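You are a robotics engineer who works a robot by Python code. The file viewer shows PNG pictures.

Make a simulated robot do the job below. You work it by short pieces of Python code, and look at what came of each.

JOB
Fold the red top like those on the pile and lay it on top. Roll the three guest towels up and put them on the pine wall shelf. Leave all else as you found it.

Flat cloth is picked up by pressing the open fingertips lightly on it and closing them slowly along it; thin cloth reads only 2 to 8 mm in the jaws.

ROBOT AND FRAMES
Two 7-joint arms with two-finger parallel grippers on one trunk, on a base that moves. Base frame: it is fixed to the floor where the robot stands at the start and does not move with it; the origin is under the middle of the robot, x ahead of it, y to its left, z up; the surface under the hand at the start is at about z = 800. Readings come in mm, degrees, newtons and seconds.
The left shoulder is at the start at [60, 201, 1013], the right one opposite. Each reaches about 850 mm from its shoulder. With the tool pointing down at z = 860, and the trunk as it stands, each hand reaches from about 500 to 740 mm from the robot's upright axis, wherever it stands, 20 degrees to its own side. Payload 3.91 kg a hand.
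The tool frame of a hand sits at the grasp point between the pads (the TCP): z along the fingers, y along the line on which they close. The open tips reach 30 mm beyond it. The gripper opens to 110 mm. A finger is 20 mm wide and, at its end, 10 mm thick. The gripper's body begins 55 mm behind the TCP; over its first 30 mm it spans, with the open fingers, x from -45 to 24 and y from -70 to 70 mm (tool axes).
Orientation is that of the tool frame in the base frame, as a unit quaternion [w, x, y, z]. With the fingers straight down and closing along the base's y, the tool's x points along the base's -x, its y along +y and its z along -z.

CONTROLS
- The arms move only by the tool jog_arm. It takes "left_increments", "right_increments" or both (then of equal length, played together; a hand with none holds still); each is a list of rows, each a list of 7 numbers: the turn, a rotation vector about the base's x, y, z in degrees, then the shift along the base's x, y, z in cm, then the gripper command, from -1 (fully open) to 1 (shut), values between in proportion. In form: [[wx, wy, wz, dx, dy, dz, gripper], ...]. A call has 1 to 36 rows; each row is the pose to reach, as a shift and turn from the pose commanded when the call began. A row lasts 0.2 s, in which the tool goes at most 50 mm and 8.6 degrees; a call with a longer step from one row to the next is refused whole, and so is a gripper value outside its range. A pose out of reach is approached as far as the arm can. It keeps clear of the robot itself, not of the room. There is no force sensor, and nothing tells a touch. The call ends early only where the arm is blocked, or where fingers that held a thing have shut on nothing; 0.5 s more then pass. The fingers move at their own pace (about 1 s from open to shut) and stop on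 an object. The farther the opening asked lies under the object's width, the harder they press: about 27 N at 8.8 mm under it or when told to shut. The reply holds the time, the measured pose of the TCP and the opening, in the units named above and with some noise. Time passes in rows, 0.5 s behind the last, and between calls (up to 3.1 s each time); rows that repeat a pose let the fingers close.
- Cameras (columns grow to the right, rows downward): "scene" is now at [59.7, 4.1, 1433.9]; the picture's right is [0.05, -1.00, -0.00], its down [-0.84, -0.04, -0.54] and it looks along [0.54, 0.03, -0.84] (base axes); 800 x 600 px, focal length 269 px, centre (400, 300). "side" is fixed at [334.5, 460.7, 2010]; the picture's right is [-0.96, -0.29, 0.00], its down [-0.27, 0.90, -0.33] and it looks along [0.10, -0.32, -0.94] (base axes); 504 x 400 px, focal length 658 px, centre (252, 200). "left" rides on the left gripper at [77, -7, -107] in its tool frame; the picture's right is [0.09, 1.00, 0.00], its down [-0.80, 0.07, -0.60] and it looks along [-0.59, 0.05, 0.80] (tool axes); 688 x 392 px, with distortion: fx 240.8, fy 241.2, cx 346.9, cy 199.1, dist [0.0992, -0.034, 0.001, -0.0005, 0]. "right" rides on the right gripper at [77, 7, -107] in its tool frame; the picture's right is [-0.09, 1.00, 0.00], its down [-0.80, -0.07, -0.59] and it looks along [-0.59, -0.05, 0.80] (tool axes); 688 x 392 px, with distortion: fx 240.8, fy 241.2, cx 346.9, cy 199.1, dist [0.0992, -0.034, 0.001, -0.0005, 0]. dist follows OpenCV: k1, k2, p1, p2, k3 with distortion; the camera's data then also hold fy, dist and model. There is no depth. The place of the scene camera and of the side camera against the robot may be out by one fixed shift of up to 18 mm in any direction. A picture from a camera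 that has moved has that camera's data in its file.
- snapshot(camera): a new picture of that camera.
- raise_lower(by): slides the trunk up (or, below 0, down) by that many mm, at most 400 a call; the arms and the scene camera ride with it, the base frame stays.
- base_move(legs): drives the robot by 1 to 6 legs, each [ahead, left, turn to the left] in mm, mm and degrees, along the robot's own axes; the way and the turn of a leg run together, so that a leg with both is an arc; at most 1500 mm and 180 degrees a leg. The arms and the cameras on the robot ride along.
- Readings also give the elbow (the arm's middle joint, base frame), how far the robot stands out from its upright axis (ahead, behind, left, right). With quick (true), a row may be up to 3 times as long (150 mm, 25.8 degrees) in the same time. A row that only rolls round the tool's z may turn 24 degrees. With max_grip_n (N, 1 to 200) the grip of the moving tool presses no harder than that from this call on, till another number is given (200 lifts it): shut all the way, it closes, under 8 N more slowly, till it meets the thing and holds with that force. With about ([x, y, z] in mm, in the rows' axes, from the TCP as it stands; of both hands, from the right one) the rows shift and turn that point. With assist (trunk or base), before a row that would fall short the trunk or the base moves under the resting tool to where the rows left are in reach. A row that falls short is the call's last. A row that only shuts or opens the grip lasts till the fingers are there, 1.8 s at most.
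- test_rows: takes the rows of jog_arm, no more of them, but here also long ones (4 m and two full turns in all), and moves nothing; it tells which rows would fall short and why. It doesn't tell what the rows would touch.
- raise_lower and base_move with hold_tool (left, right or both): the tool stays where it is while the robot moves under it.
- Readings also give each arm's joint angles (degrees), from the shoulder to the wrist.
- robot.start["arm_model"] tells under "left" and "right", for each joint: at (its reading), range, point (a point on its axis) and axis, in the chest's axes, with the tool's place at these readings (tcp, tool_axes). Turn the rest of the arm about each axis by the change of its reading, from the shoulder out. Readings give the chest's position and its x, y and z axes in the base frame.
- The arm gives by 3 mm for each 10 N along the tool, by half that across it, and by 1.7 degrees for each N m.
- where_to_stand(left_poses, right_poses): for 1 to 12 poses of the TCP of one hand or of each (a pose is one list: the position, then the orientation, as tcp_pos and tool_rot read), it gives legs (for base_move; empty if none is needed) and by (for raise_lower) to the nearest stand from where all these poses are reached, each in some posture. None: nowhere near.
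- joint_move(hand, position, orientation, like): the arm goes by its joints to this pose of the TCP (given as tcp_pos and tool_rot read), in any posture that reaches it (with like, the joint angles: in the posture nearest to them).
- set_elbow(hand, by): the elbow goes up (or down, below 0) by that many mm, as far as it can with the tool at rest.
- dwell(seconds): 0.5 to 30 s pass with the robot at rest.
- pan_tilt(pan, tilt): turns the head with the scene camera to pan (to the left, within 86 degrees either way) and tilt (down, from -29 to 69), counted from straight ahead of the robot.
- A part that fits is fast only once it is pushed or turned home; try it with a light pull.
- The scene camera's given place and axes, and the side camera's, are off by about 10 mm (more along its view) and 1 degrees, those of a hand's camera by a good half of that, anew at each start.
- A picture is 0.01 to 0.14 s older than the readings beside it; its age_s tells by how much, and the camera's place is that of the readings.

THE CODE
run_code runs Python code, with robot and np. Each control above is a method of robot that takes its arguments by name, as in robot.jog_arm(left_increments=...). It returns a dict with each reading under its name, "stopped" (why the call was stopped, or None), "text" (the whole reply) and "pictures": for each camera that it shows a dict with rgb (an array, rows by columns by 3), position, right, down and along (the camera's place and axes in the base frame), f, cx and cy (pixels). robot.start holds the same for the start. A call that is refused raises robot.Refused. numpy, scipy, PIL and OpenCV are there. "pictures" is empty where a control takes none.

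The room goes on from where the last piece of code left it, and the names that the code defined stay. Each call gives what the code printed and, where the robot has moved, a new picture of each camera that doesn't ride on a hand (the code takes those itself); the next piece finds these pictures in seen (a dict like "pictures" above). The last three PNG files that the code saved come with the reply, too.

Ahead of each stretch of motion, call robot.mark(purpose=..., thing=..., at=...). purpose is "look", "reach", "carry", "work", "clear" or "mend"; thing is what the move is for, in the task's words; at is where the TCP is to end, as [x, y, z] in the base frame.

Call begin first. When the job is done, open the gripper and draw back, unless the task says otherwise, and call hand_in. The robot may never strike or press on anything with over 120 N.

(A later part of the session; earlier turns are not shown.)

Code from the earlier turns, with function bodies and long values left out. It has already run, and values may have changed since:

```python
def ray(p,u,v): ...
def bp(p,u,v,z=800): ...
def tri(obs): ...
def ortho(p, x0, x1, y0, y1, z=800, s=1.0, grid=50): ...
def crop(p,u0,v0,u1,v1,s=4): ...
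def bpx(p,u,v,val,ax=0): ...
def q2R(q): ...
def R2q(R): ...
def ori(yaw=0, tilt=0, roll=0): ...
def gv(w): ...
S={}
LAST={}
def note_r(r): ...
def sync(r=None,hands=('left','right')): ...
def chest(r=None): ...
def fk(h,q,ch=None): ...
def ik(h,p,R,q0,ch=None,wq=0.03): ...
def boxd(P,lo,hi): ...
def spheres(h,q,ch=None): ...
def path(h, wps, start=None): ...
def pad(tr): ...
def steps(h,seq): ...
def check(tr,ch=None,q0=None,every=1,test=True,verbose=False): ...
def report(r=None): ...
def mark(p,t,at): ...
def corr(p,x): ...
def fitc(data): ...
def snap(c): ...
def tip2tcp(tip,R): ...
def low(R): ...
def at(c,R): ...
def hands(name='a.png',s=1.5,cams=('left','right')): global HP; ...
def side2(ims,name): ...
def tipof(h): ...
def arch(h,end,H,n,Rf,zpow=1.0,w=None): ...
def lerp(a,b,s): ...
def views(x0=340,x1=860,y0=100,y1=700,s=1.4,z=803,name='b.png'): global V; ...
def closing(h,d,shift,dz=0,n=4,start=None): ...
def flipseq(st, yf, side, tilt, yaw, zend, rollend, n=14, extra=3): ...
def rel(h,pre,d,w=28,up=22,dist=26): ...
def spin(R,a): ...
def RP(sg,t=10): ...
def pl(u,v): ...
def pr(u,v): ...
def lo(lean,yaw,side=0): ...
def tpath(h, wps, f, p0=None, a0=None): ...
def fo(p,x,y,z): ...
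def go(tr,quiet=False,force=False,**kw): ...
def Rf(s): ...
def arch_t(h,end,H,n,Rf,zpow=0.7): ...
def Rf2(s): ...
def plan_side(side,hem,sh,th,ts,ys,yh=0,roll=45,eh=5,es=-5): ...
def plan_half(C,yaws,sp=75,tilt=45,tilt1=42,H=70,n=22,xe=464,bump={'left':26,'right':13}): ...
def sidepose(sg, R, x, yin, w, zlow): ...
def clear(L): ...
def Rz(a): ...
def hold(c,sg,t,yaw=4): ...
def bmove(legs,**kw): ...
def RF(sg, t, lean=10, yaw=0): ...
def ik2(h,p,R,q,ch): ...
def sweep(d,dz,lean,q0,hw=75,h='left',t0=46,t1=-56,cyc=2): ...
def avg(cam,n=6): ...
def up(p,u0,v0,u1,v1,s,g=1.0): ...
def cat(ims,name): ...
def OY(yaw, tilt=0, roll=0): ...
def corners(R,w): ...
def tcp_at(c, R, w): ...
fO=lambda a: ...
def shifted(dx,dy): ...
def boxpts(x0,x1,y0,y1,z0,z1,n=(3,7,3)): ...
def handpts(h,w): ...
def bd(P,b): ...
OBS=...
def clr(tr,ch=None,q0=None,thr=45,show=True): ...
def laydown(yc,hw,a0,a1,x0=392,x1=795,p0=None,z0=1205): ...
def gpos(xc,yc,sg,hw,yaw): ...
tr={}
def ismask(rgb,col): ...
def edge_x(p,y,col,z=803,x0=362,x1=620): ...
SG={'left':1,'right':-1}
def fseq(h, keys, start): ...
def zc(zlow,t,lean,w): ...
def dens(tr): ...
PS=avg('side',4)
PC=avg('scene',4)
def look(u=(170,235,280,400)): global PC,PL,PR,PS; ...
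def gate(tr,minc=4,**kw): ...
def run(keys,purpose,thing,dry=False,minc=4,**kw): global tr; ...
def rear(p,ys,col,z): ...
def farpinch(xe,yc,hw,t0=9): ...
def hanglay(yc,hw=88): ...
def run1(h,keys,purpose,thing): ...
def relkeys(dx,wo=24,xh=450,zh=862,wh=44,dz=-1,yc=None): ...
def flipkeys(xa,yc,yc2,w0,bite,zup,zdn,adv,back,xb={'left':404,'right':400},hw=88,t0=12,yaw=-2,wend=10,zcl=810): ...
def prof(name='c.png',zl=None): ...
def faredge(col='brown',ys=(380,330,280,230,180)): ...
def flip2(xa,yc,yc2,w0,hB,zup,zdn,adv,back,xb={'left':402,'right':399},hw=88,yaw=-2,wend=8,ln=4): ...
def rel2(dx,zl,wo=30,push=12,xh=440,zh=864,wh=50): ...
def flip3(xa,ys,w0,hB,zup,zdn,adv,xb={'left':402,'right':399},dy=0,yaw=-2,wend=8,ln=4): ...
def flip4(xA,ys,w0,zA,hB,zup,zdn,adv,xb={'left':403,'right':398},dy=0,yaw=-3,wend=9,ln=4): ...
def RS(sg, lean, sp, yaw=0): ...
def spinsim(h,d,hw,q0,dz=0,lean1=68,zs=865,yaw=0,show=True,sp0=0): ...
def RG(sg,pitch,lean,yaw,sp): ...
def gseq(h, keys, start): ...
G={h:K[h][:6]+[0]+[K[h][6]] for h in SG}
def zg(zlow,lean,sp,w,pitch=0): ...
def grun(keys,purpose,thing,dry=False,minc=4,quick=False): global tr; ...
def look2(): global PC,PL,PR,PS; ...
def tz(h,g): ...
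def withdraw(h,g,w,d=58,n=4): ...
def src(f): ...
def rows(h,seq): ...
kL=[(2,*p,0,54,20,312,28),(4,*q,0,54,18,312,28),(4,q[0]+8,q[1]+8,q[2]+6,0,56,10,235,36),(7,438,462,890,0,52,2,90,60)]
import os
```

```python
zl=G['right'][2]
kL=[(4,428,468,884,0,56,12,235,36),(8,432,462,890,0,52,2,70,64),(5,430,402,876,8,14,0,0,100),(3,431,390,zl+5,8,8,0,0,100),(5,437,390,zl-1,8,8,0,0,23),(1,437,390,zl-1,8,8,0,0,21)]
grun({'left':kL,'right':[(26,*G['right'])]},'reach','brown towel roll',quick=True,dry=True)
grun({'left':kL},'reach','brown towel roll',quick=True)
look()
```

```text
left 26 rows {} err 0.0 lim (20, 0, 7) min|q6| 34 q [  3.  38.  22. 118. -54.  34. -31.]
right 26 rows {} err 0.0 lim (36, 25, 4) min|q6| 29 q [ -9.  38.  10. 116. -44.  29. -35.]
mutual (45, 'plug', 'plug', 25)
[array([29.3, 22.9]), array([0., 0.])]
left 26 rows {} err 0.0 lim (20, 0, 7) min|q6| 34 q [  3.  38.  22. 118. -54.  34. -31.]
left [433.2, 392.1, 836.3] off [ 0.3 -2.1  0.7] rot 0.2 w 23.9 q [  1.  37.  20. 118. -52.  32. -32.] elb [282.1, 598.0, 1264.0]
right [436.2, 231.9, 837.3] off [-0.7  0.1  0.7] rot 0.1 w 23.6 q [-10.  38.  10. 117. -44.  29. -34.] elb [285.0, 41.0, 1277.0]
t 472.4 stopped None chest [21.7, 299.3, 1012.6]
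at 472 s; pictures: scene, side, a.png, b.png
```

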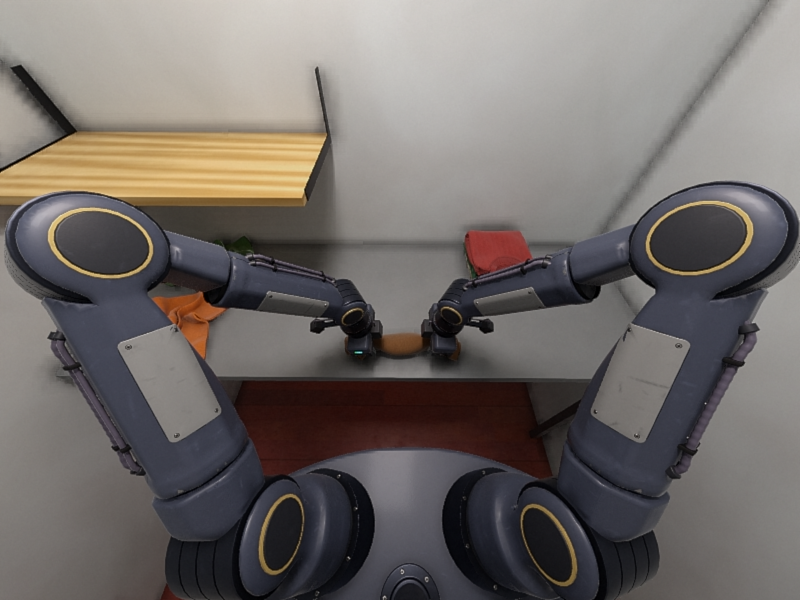

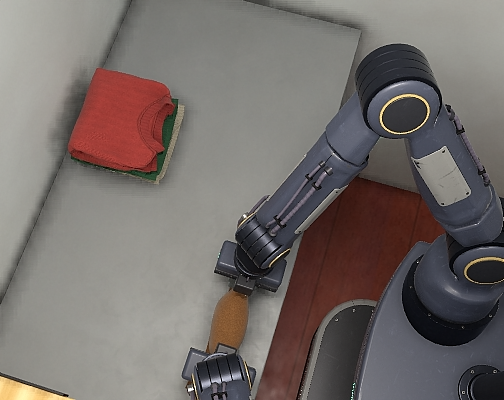

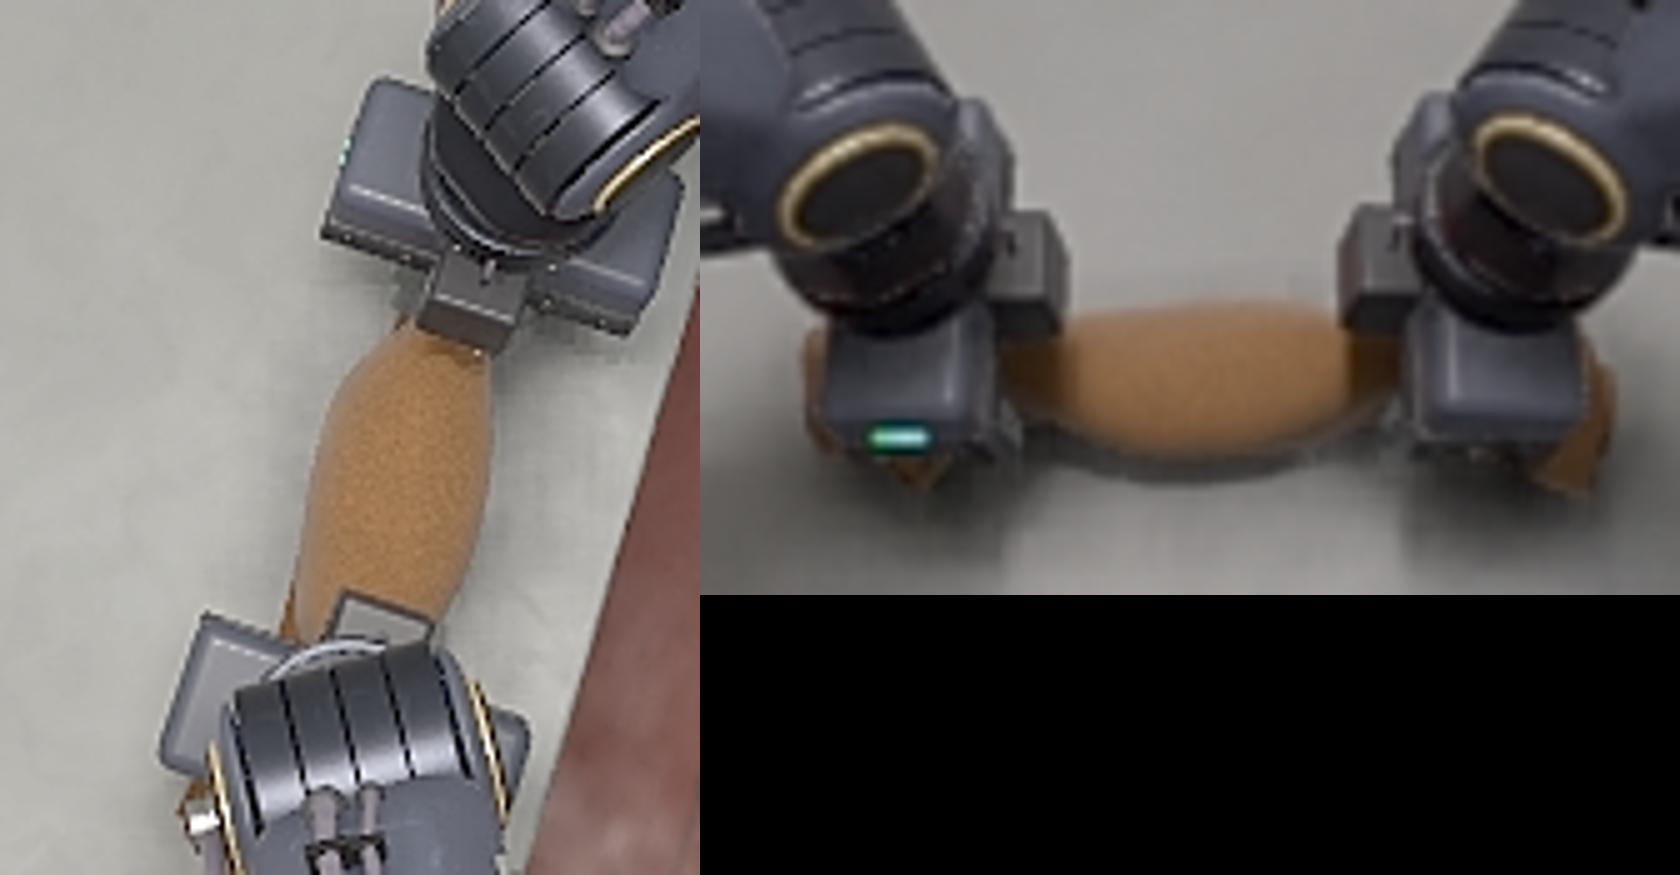

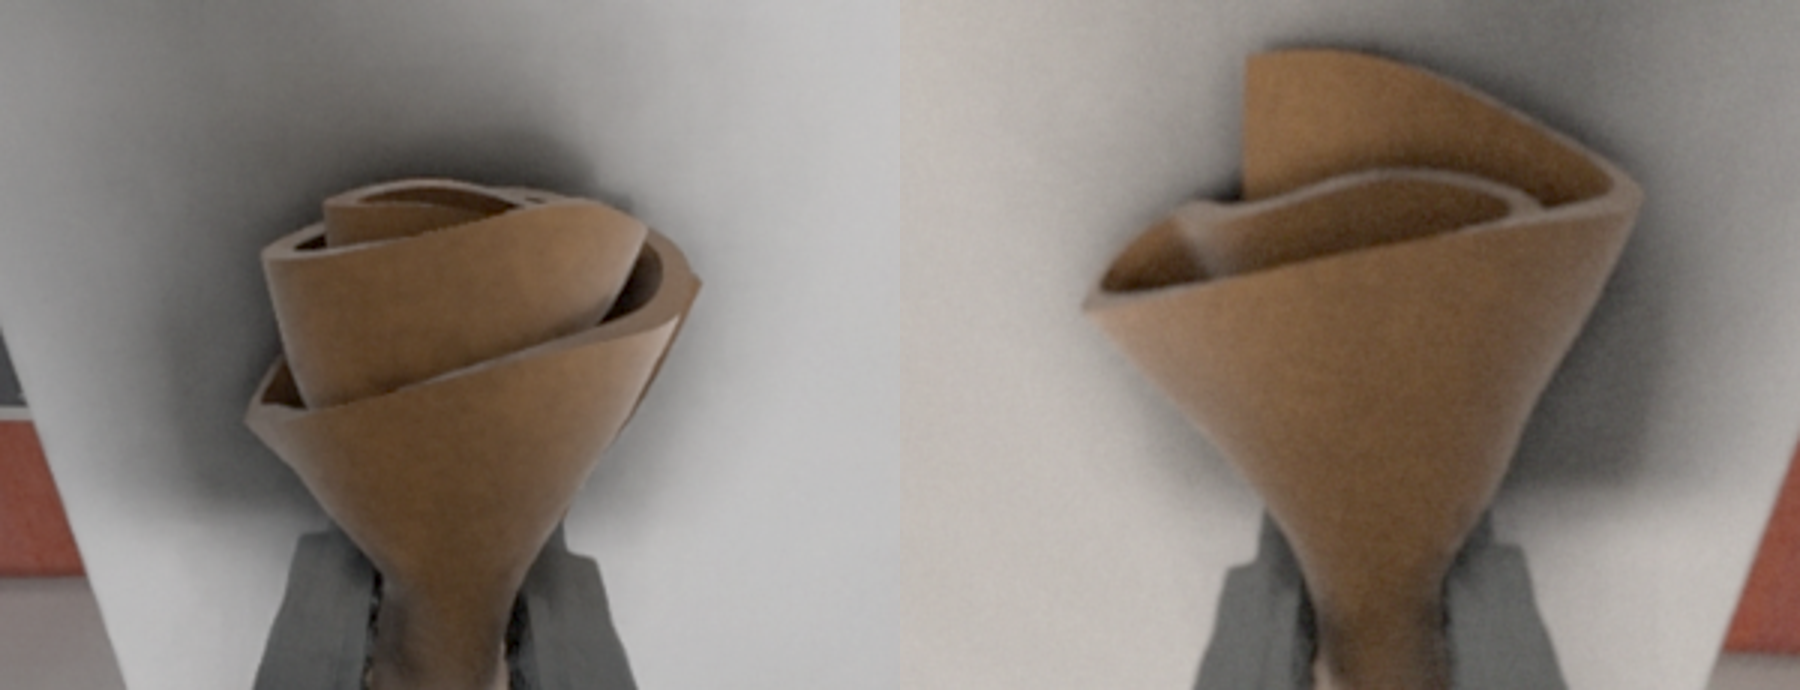

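```python
up1={h:[(3,438,G[h][1],G[h][2]+70,12,8,0,0,20.5),(6,450,G[h][1],1095,40,8,0,0,20.5)] for h in G}
grun(up1,'carry','brown towel roll',dry=True)
qe=clr(tr,show=False)
def ch_at(x,y,z=1142): 
    c=chest(); return (np.array([x,y,z],float),c[1])
def mk(keys,start):
    return {h:gseq(h,keys[h],start[h])[0] for h in keys}
for bx,by,yc,pit in ((100,700,760,38),(120,700,740,34),(100,740,770,38),(130,720,750,30)):
    st={h:[450+bx-24,G[h][1]+by-299,1225,40,8,0,0,20.5] for h in G}
    ks={h:[(7,790,yc+SG[h]*77,1215,pit,8,0,0,20.5),(3,800,yc+SG[h]*77,1175,pit,8,0,0,20.5),(3,800,yc+SG[h]*77,1185,pit,8,0,0,70)] for h in G}
    print('---',bx,by,yc,pit); clr(mk(ks,st),ch=ch_at(bx-2,by),q0=qe,thr=60)
```

```text
left 9 rows {} err 0.0 lim (34, 4, 4) min|q6| 35 q [ -2.  -2.  34. 115. -40.  45. -41.]
right 9 rows {} err 0.0 lim (34, 2, 4) min|q6| 32 q [-18.   1.  22. 114. -45.  48. -33.]
mutual (45, 'plug', 'plug', 8)
[array([41.7,  6.6]), array([41.5,  6.6])]
--- 100 700 760 38
left 13 rows {'shelf': (16, 'fing', 11), 'wall': (33, 'fing', 12)} err 0.0 lim (46, 0, 4) min|q6| 45 q [  2.  41.  28.  64. -46.  50. -64.]
right 13 rows {'shelf': (16, 'fing', 11), 'wall': (33, 'fing', 12)} err 0.0 lim (48, 0, 4) min|q6| 47 q [-14.  47.  19.  58. -47.  52. -53.]
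mutual (45, 'plug', 'plug', 12)
--- 120 700 740 34
left 13 rows {'shelf': (19, 'fing', 11), 'wall': (29, 'fing', 12)} err 0.0 lim (46, 0, 4) min|q6| 46 q [ -0.  40.  28.  64. -45.  55. -62.]
right 13 rows {'shelf': (19, 'fing', 11), 'brk1': (47, 'cam', 9), 'wall': (29, 'fing', 12)} err 0.0 lim (48, 0, 4) min|q6| 48 q [-12.  43.  19.  61. -43.  55. -56.]
mutual (45, 'plug', 'plug', 12)
--- 100 740 770 38
left 13 rows {'shelf': (16, 'fing', 11), 'wall': (33, 'fing', 12), 'lwall': (26, 'elbow', 0)} err 0.0 lim (46, 0, 4) min|q6| 45 q [ -1.  42.  28.  63. -49.  51. -60.]
right 13 rows {'shelf': (16, 'fing', 11), 'wall': (33, 'fing', 12)} err 0.0 lim (47, 0, 4) min|q6| 47 q [-11.  44.  19.  61. -45.  50. -56.]
mutual (45, 'plug', 'plug', 12)
--- 130 720 750 30
left 13 rows {'shelf': (23, 'fing', 11), 'wall': (25, 'fing', 12), 'lwall': (46, 'elbow', 0)} err 0.0 lim (47, 0, 4) min|q6| 47 q [ -2.  41.  29.  61. -44.  61. -63.]
right 13 rows {'shelf': (23, 'fing', 11), 'brk1': (58, 'cam', 9), 'wall': (25, 'fing', 12)} err 0.0 lim (48, 0, 4) min|q6| 49 q [-12.  43.  19.  59. -40.  60. -59.]
mutual (45, 'plug', 'plug', 12)
at 472 s; pictures: none, as the robot has not moved
```

```python
print(robot.start['stands out'], LAST['stands out'])
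for z in (250,400,700,800,900,1000):
    print(z,[np.round(bp(PS,u,v,z)[:2]).tolist() for u,v in ((303,375),(325,310),(362,390),(375,325))], np.round(bp(PC,405,449,z)[:2]) )
cat([up(PS,250,200,504,400,4,.6),up(PC,200,360,600,600,2.2,.6)],'a.png')
```

```text
[490.0, 290.0, 360.0, 360.0] [460.0, 290.0, 370.0, 330.0]
250 [[266.0, 310.0], [255.0, 131.0], [112.0, 302.0], [119.0, 131.0]] [293. 294.]
400 [[272.0, 323.0], [262.0, 160.0], [131.0, 316.0], [137.0, 160.0]] [268. 296.]
700 [[284.0, 350.0], [276.0, 217.0], [169.0, 343.0], [175.0, 216.0]] [219. 302.]
800 [[289.0, 358.0], [281.0, 236.0], [182.0, 353.0], [187.0, 235.0]] [203. 303.]
900 [[293.0, 367.0], [286.0, 254.0], [195.0, 362.0], [200.0, 254.0]] [187. 305.]
1000 [[297.0, 376.0], [290.0, 273.0], [208.0, 371.0], [212.0, 273.0]] [170. 307.]
Traceback (most recent call last):
  File "code161", line 4, in <module>
    cat([up(PS,250,200,504,400,4,.6),up(PC,200,360,600,600,2.2,.6)],'a.png')
                                     ~~^^^^^^^^^^^^^^^^^^^^^^^^^^^
  File "code89", line 6, in up
    return Image.fromarray(a).resize(((u1-u0)*s,(v1-v0)*s),Image.BICUBIC)
           ~~~~~~~~~~~~~~~~~~~~~~~~~^^^^^^^^^^^^^^^^^^^^^^^^^^^^^^^^^^^^^
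TypeError: 'float' object cannot be interpreted as an integer
at 472 s; pictures: none, as the robot has not moved
```

```python
def gsync():
    for h in G:
        t=tipof(h); G[h]=[*t,*G[h][3:]]
up1={h:[(3,438,G[h][1],G[h][2]+70,12,8,0,0,20.5),(6,440,G[h][1],1100,34,8,0,0,20.5)] for h in G}
grun(up1,'carry','brown towel roll')
PC=avg('scene',2); PL=avg('left',2); PR=avg('right',2)
cat([up(PC,270,200,550,400,3,.7),up(PL,170,0,520,260,2,.6),up(PR,170,0,520,260,2,.6)],'a.png')
```

```text
left 9 rows {} err 0.0 lim (34, 3, 4) min|q6| 34 q [ -1.  -1.  35. 110. -33.  52. -47.]
right 9 rows {} err 0.0 lim (34, 2, 4) min|q6| 31 q [-17.   1.  23. 109. -37.  54. -40.]
mutual (45, 'plug', 'plug', 8)
left [423.8, 393.2, 1123.9] off [ 0.4 -1.  -0.7] rot 0.4 w 22.0 q [ -2.  -1.  35. 110. -33.  52. -47.] elb [69.0, 617.0, 1330.0]
right [422.9, 231.7, 1124.3] off [-0.5 -0.1 -0.3] rot 0.3 w 22.0 q [-18.   1.  23. 110. -36.  54. -40.] elb [89.0, -16.0, 1331.0]
t 475.3 stopped None chest [20.9, 299.2, 1012.5]
at 476 s; pictures: scene, side
```

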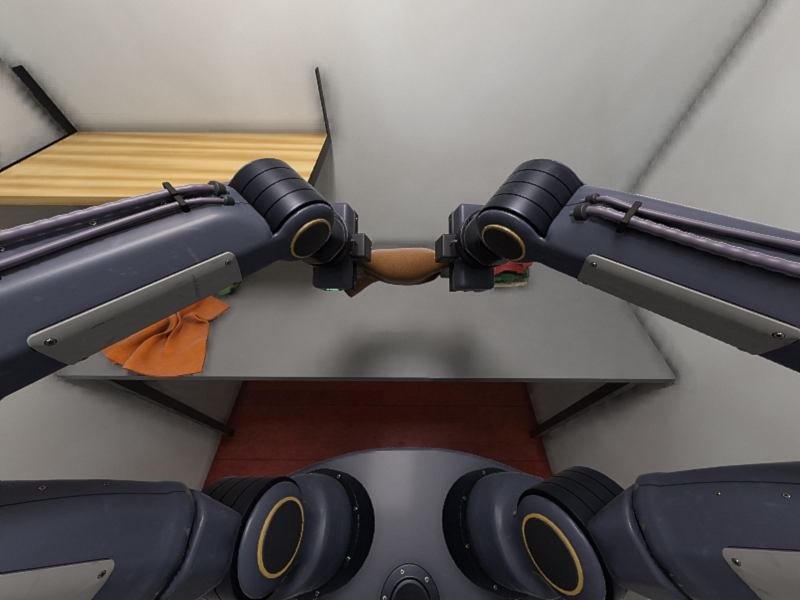

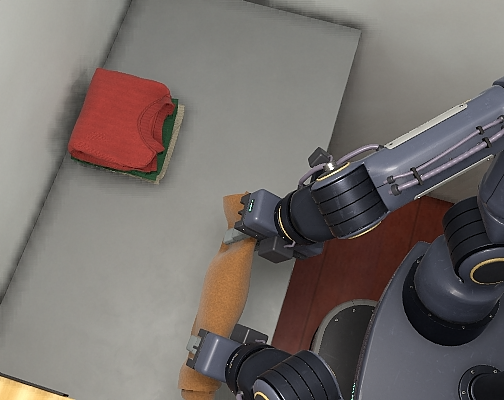

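```python
mark('carry','brown towel roll',[530,720,1255])
r=note_r(robot.raise_lower(by=130)); sync(); 
r=bmove([[100,412,0]]); gsync(); print(G)
PC=avg('scene',3); PL=avg('left',2); PR=avg('right',2)
cat([up(PC,270,200,550,400,3,.7),up(PL,170,0,520,260,2,.6),up(PR,170,0,520,260,2,.6)],'a.png')
```

```text
left [524.9, 799.0, 1253.8] off [0. 0. 0.] rot 0.0 w 22.0 q [  1.  -2.  37. 110. -33.  52. -47.] elb [172.0, 1027.0, 1459.0]
right [522.3, 637.4, 1254.3] off [0. 0. 0.] rot 0.0 w 22.0 q [-16.   1.  24. 109. -36.  54. -40.] elb [185.0, 394.0, 1460.0]
t 480.7 stopped None chest [121.0, 710.0, 1141.6]
[118.3, 710.6, -0.6] [440.0, 290.0, 390.0, 390.0]
{'left': [np.float64(541.4519020296514), np.float64(794.6090903910235), np.float64(1229.1676137573595), np.float64(34.0), np.float64(8.0), np.float64(0.0), np.float64(0.0), np.float64(20.5)], 'right': [np.float64(538.8795274708905), np.float64(641.4366418502075), np.float64(1229.62562480193), np.float64(34.0), np.float64(8.0), np.float64(0.0), np.float64(0.0), np.float64(20.5)]}
at 481 s; pictures: scene, side
```

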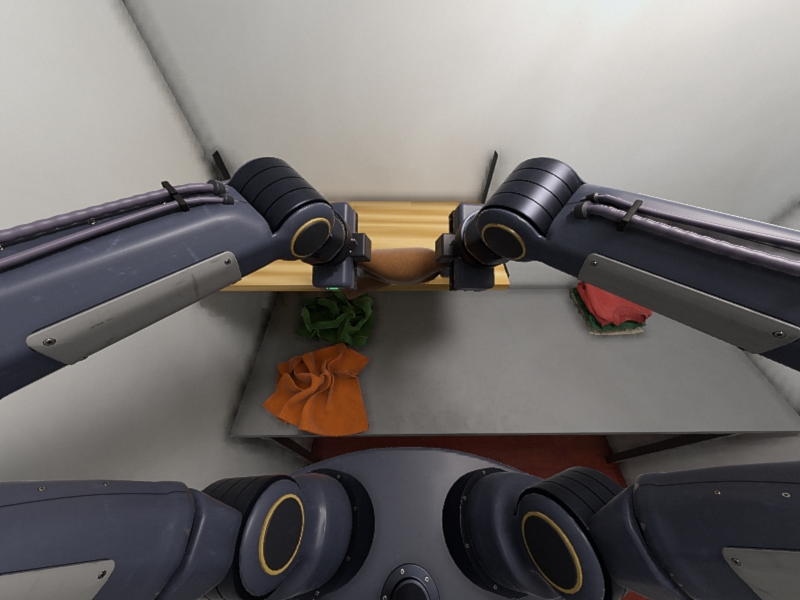

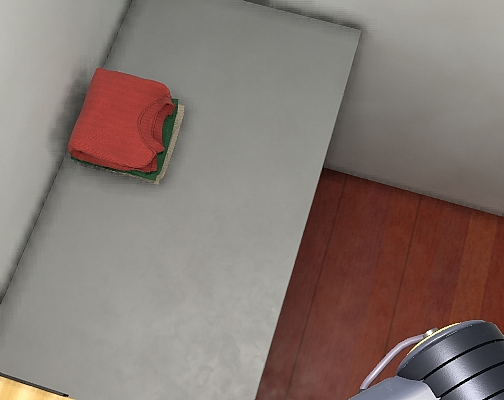

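View /workdir/runs/start0/a.png

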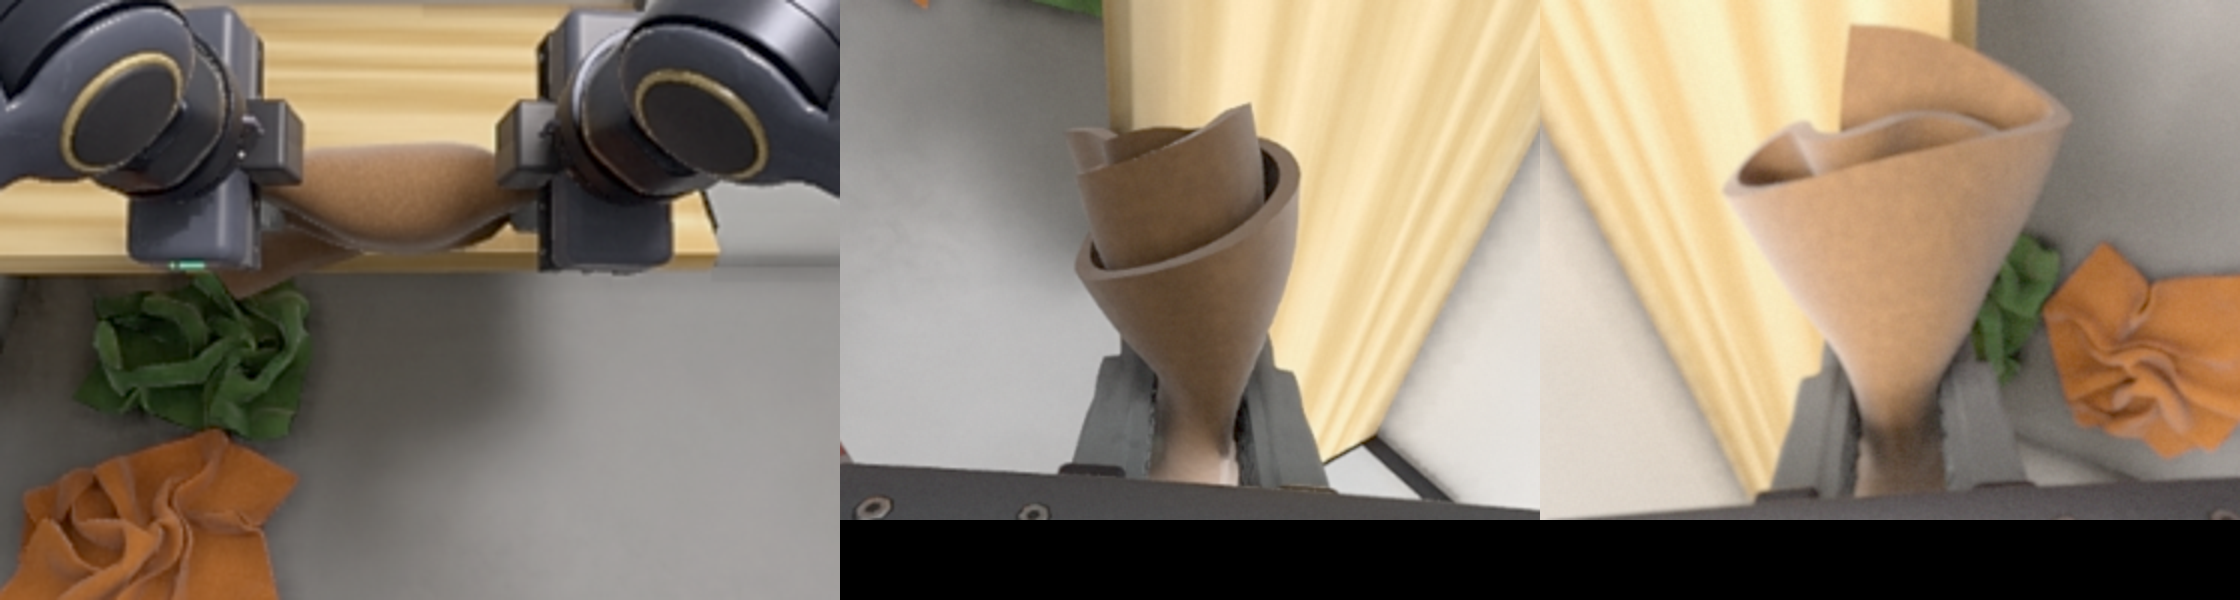

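```python
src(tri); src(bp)
try: print(tri([(PC,347.3,299),(PL,283.5,64.5)]))
except Exception as e: print(e)
cat([up(PC,320,235,460,305,6,.6),up(PL,250,30,400,170,5,.6)],'a.png')
for pit in (14,20,26):
    ks={h:[(7,812,765+SG[h]*77,1245,pit+6,8,0,0,20.5),(3,818,765+SG[h]*77,1215,pit+4,8,0,0,20.5),(4,785,765+SG[h]*77,1168,pit,8,0,0,20.5)] for h in G}
    print(pit); clr(mk(ks,G),thr=60)
```

```text
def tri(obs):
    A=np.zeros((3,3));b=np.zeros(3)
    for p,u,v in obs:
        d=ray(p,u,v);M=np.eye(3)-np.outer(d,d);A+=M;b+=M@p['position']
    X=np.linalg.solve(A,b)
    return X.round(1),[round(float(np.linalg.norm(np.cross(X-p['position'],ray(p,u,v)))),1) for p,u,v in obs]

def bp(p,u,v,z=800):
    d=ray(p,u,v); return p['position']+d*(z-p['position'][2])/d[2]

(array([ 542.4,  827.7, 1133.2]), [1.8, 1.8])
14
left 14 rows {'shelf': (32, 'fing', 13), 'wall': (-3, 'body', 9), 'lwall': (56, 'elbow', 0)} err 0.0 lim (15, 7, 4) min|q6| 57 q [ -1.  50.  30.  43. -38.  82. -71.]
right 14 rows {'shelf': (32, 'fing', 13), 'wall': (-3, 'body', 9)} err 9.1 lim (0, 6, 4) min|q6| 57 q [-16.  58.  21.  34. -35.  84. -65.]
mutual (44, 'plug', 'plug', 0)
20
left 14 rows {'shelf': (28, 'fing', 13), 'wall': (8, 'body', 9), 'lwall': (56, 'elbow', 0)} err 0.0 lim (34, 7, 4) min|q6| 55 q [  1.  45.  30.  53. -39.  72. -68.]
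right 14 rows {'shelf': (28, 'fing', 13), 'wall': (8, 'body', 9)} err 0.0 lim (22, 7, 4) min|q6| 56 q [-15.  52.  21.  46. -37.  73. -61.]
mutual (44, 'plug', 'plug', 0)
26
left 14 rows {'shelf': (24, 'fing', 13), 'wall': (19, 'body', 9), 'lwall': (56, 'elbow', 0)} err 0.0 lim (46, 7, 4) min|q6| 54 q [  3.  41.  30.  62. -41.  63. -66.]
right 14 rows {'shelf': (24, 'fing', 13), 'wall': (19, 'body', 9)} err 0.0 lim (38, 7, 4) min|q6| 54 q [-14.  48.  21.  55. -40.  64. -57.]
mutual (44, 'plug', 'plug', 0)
at 481 s; pictures: a.png
```

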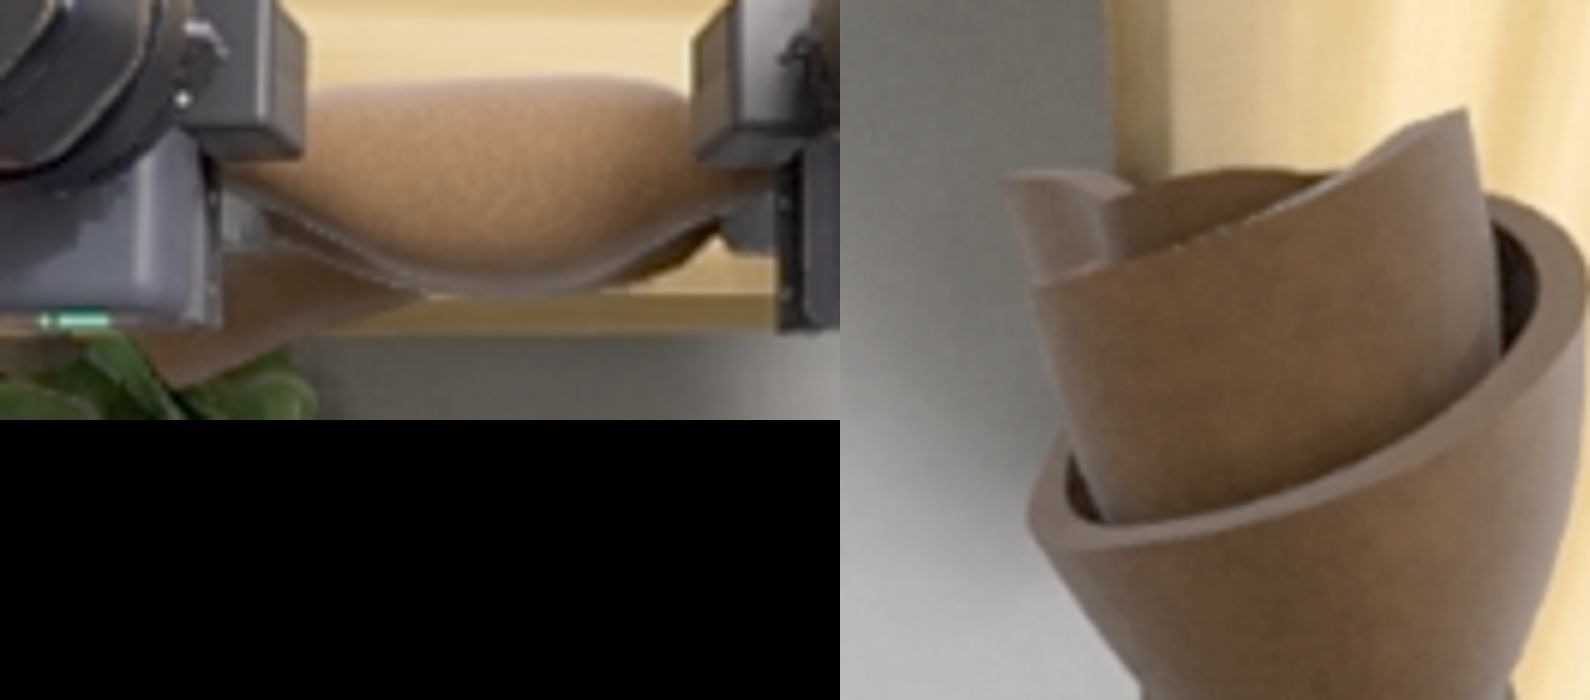

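```python
def xz(pa,ua,pb,ub):
    d1=ray(pa,*ua); d2=ray(pb,*ub); A=np.array([[d1[0],-d2[0]],[d1[2],-d2[2]]]); b=(pb['position']-pa['position'])[[0,2]]
    t=np.linalg.solve(A,b); return (pa['position']+t[0]*d1).round(1)
print('top',xz(PL,(316,40),PC,(403,284.3)),'bottom',xz(PL,(303.6,40),PC,(403,290.8)))
yc=765; hw=76.5
ks={h:[(2,548,G[h][1]+4,1266,34,8,0,0,20.5),(7,812,yc+SG[h]*hw,1264,33,8,0,0,20.5),(2,815,yc+SG[h]*hw,1246,32,8,0,0,20.5),(3,788,yc+SG[h]*hw,1205,30,8,0,0,20.5),(3,764,yc+SG[h]*hw,1174,27,8,0,0,20.5),(2,770,yc+SG[h]*hw,1168,19,8,0,0,20.5)] for h in G}
grun(ks,'carry','brown towel roll',dry=True)
```

```text
top [ 561.1  845.9 1154.5] bottom [ 562.2  841.  1132.9]
left 22 rows {'shelf': (27, 'fing', 20), 'wall': (25, 'body', 13)} err 0.0 lim (43, 21, 6) min|q6| 57 q [  2.  43.  30.  57. -39.  72. -67.]
right 22 rows {'shelf': (27, 'fing', 20), 'wall': (25, 'body', 13)} err 0.0 lim (35, 12, 4) min|q6| 58 q [-14.  50.  22.  50. -37.  73. -60.]
mutual (44, 'plug', 'plug', 21)
[array([55. ,  4.9]), array([54.6,  4.9])]
at 481 s; pictures: none, as the robot has not moved
```

```python
grun(ks,'carry','brown towel roll')
def look3(u0=300,v0=165,u1=500,v1=275):
    global PC,PL,PR
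    PC=avg('scene',3); PL=avg('left',2); PR=avg('right',2)
    cat([up(PC,u0,v0,u1,v1,7,.9)],'a.png')
    cat([up(PL,200,0,500,260,3,.8),up(PR,190,0,490,260,3,.8)],'b.png')
look3()
```

```text
left 22 rows {'shelf': (27, 'fing', 20), 'wall': (25, 'body', 13)} err 0.0 lim (43, 21, 6) min|q6| 57 q [  2.  43.  30.  57. -39.  72. -67.]
right 22 rows {'shelf': (27, 'fing', 20), 'wall': (25, 'body', 13)} err 0.0 lim (35, 12, 4) min|q6| 58 q [-14.  50.  22.  50. -37.  73. -60.]
mutual (44, 'plug', 'plug', 21)
STOPPED time_s: 485.9
left_tcp_pos: [758.8, 845.7, 1196.7]
left_tool_rot: [0.172, 0.703, 0.686, 0.077]
left_width: 21.7
left_joint angles: [2.2, 41.1, 30.8, 60.1, -39.5, 70.1, -66.0]
left_elbow: [403.0, 1006.0, 1378.0]
right_tcp_pos: [758.4, 684.7, 1199.3]
right_tool_rot: [-0.173, 0.701, -0.688, 0.075]
right_width: 22.0
right_joint angles: [-14.9, 47.8, 20.8, 52.6, -36.3, 71.1, -58.5]
right_elbow: [421.0, 490.0, 1378.0]
left joints allow a turn about the tool's z of: [110.0, -260.0]
right joints allow a turn about the tool's z of: [250.0, -120.0]
trunk travel left (down, up): [-586.0, 4.0]
robot x, y, heading: [118.3, 710.7, -0.6]
stands out: [670.0, 290.0, 380.0, 300.0]
chest position: [122.6, 710.1, 1141.8]
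chest axes: [[1.0, -0.0032, -0.0024], [0.0032, 1.0, -0.0003], [0.0024, 0.0003, 1.0]]
head pan, tilt: [0.0, 52.0]
stopped in row 22 (left hand): the held thing left the tool; the commanded pose is now the measured one
left [758.8, 845.7, 1196.7] off [-1.5  0.   0.6] rot 1.3 w 21.7 q [  2.  41.  31.  60. -40.  70. -66.] elb [403.0, 1006.0, 1378.0]
right [758.4, 684.7, 1199.3] off [-1.9  0.4  3.2] rot 1.3 w 22.0 q [-15.  48.  21.  53. -36.  71. -58.] elb [421.0, 490.0, 1378.0]
t 485.9 stopped stopped in row 22 (left hand): the held thing left the tool; the commanded pose is now the measured one chest [122.6, 710.1, 1141.8]
Traceback (most recent call last):
  File "code166", line 1, in <module>
    grun(ks,'carry','brown towel roll')
    ~~~~^^^^^^^^^^^^^^^^^^^^^^^^^^^^^^^
  File "code141", line 23, in grun
    go(tr,**({'quick':True} if quick else {})); G.update(Gn)
    ~~^^^^^^^^^^^^^^^^^^^^^^^^^^^^^^^^^^^^^^^^
  File "code48", line 15, in go
    print('STOPPED',r['text'][:1200]);report();raise RuntimeError('stopped')
                                               ^^^^^^^^^^^^^^^^^^^^^^^^^^^^^
RuntimeError: stopped
at 486 s; pictures: scene, side
```

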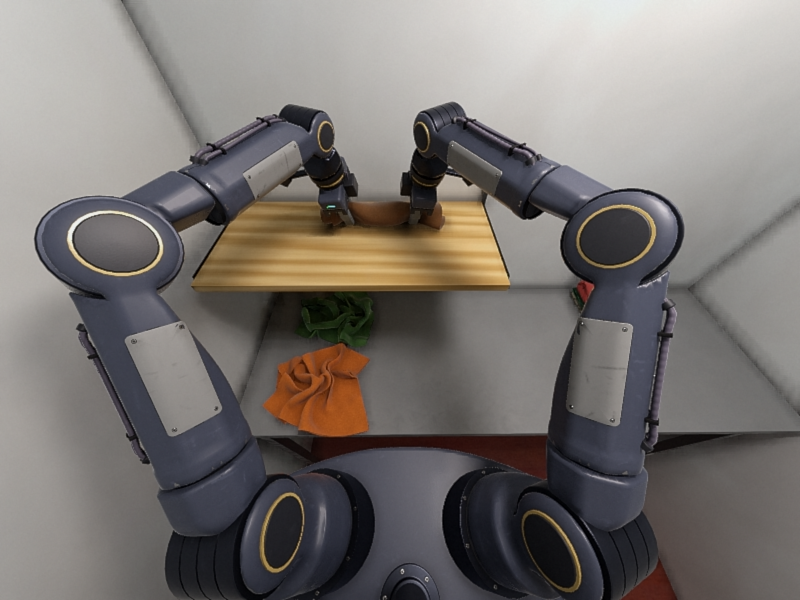

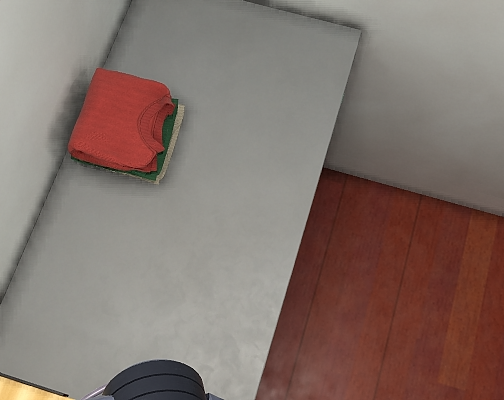

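```python
sync()
def look3(u0=300,v0=165,u1=500,v1=275):
    global PC,PL,PR
    PC=avg('scene',3); PL=avg('left',2); PR=avg('right',2)
    cat([up(PC,u0,v0,u1,v1,7,.9)],'a.png')
    cat([up(PL,200,0,500,260,3,.8),up(PR,190,0,490,260,3,.8)],'b.png')
look3(); print(S['left'][2],S['right'][2],tipof('left'),tipof('right'))
```

```text
20.5 20.5 [ 769.12409694  841.61565882 1168.83010263] [ 768.69286243  688.87913044 1171.43260235]
at 486 s; pictures: a.png, b.png
```

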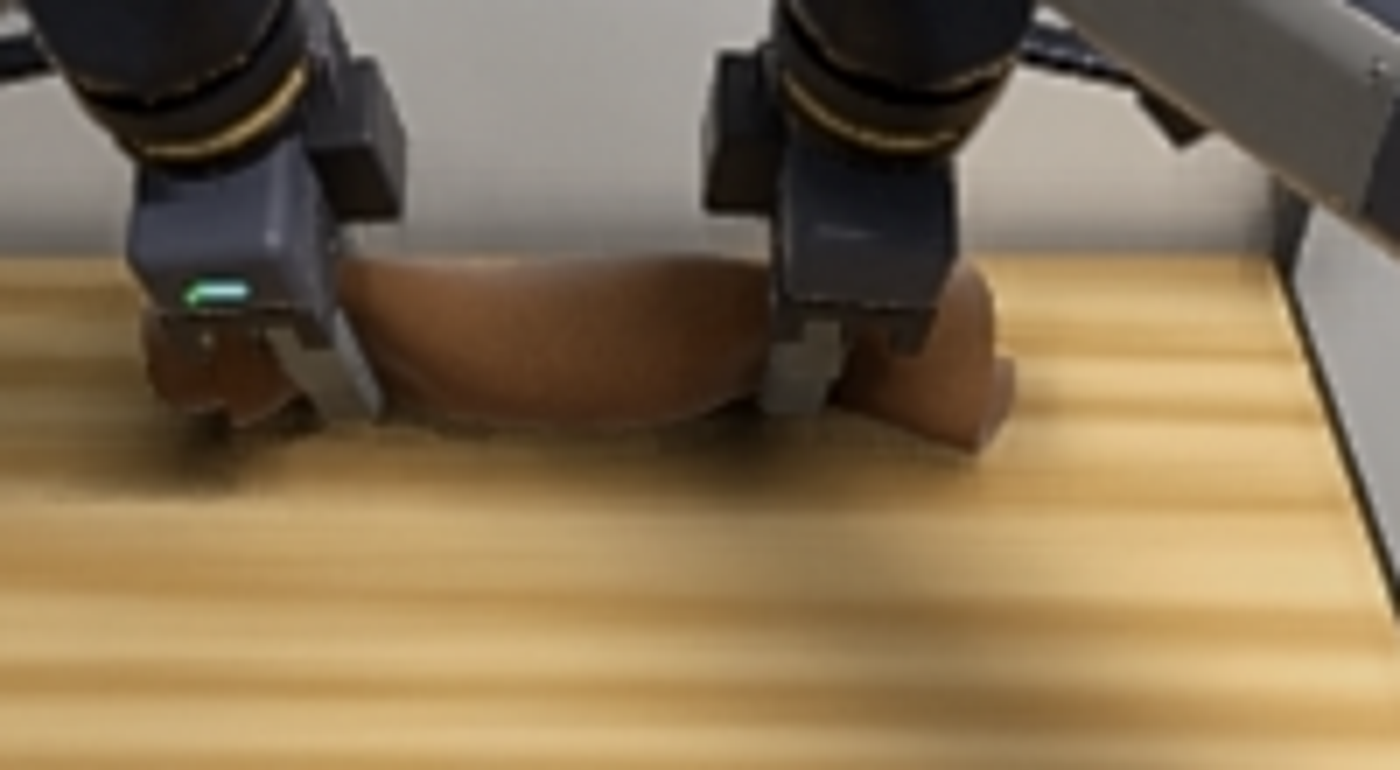

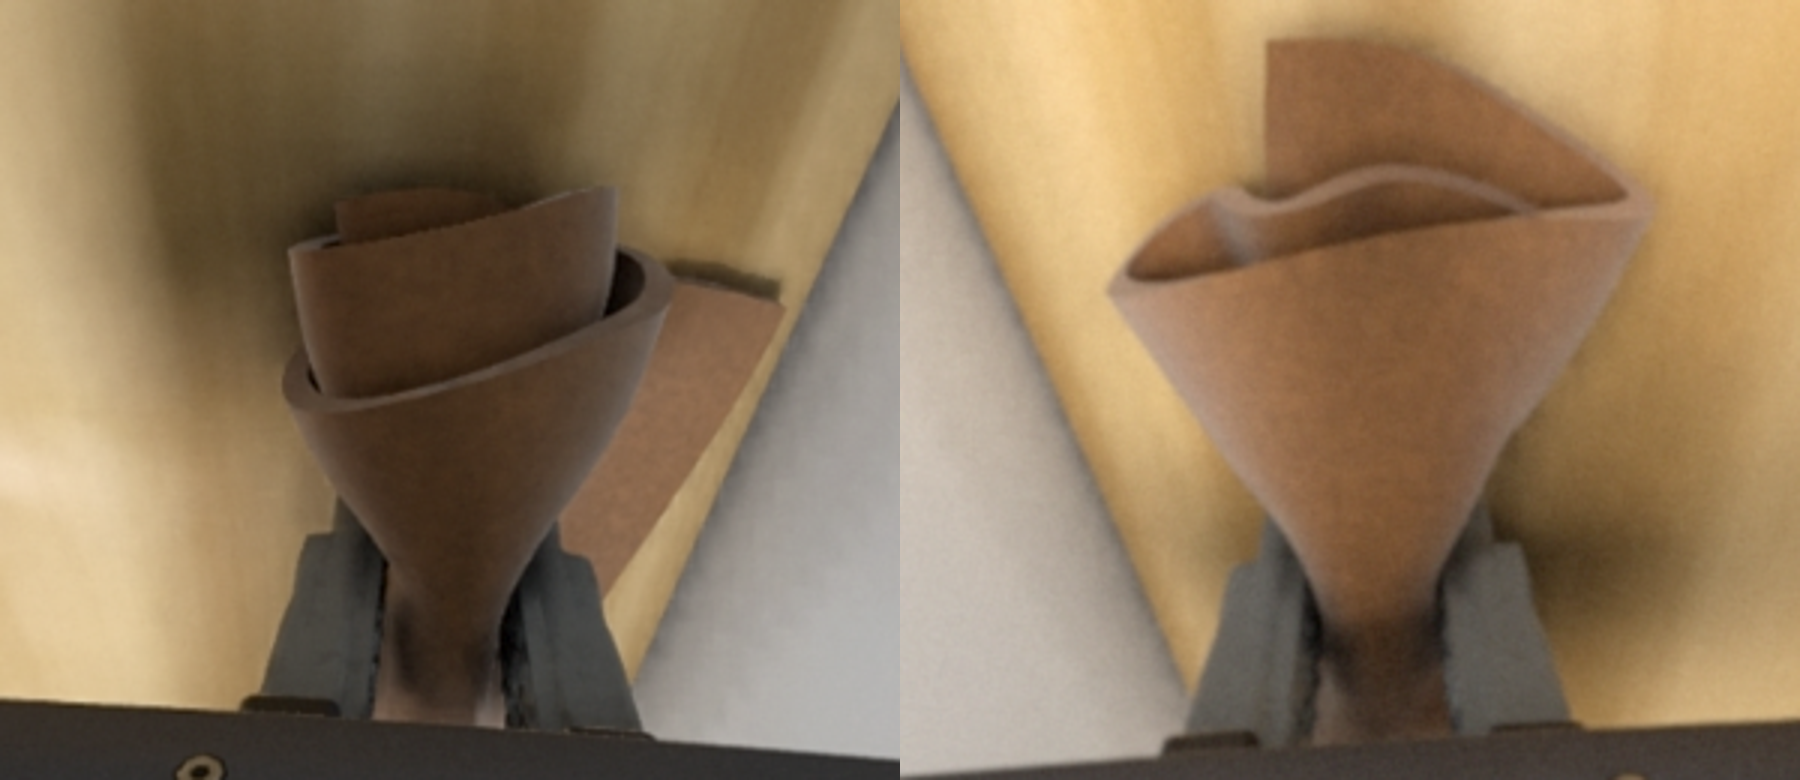

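```python
print('tail',bp(PL,461,101.7,1158),'wall',bp(PL,200+830/3,230/3,1154.5), bp(PR,190+(1050-900)/3,400/3,1154.5))
for h in G: G[h]=[*tipof(h),20.3,8,0,0,20.5]
ks={h:[(3,770,G[h][1],1177,21,8,0,0,72),(2,760,G[h][1],1200,26,8,0,0,78),(3,738,G[h][1],1238,34,8,0,0,78)] for h in G}
grun(ks,'clear','brown towel roll'); look3()
```

```text
tail [ 851.22885737  873.89545657 1158.        ] wall [ 858.75095122  887.6065917  1154.5       ] [ 862.12897082  682.85782879 1154.5       ]
left 8 rows {'shelf': (26, 'fing', 1)} err 0.0 lim (44, 2, 6) min|q6| 58 q [  4.  27.  32.  75. -42.  58. -61.]
right 8 rows {'shelf': (27, 'fing', 2)} err 0.0 lim (44, 2, 6) min|q6| 60 q [-18.  34.  20.  69. -42.  60. -51.]
mutual (44, 'plug', 'plug', 7)
left [721.4, 845.4, 1262.7] off [ 0.  -0.4  0.1] rot 0.1 w 77.5 q [  3.  26.  32.  75. -41.  58. -61.] elb [331.0, 1023.0, 1423.0]
right [721.3, 684.5, 1262.0] off [-0.1 -0.2 -0.6] rot 0.2 w 78.3 q [-18.  34.  19.  69. -42.  59. -51.] elb [357.0, 466.0, 1426.0]
t 488.0 stopped None chest [122.0, 710.1, 1141.9]
at 488 s; pictures: scene, side, a.png, b.png
```

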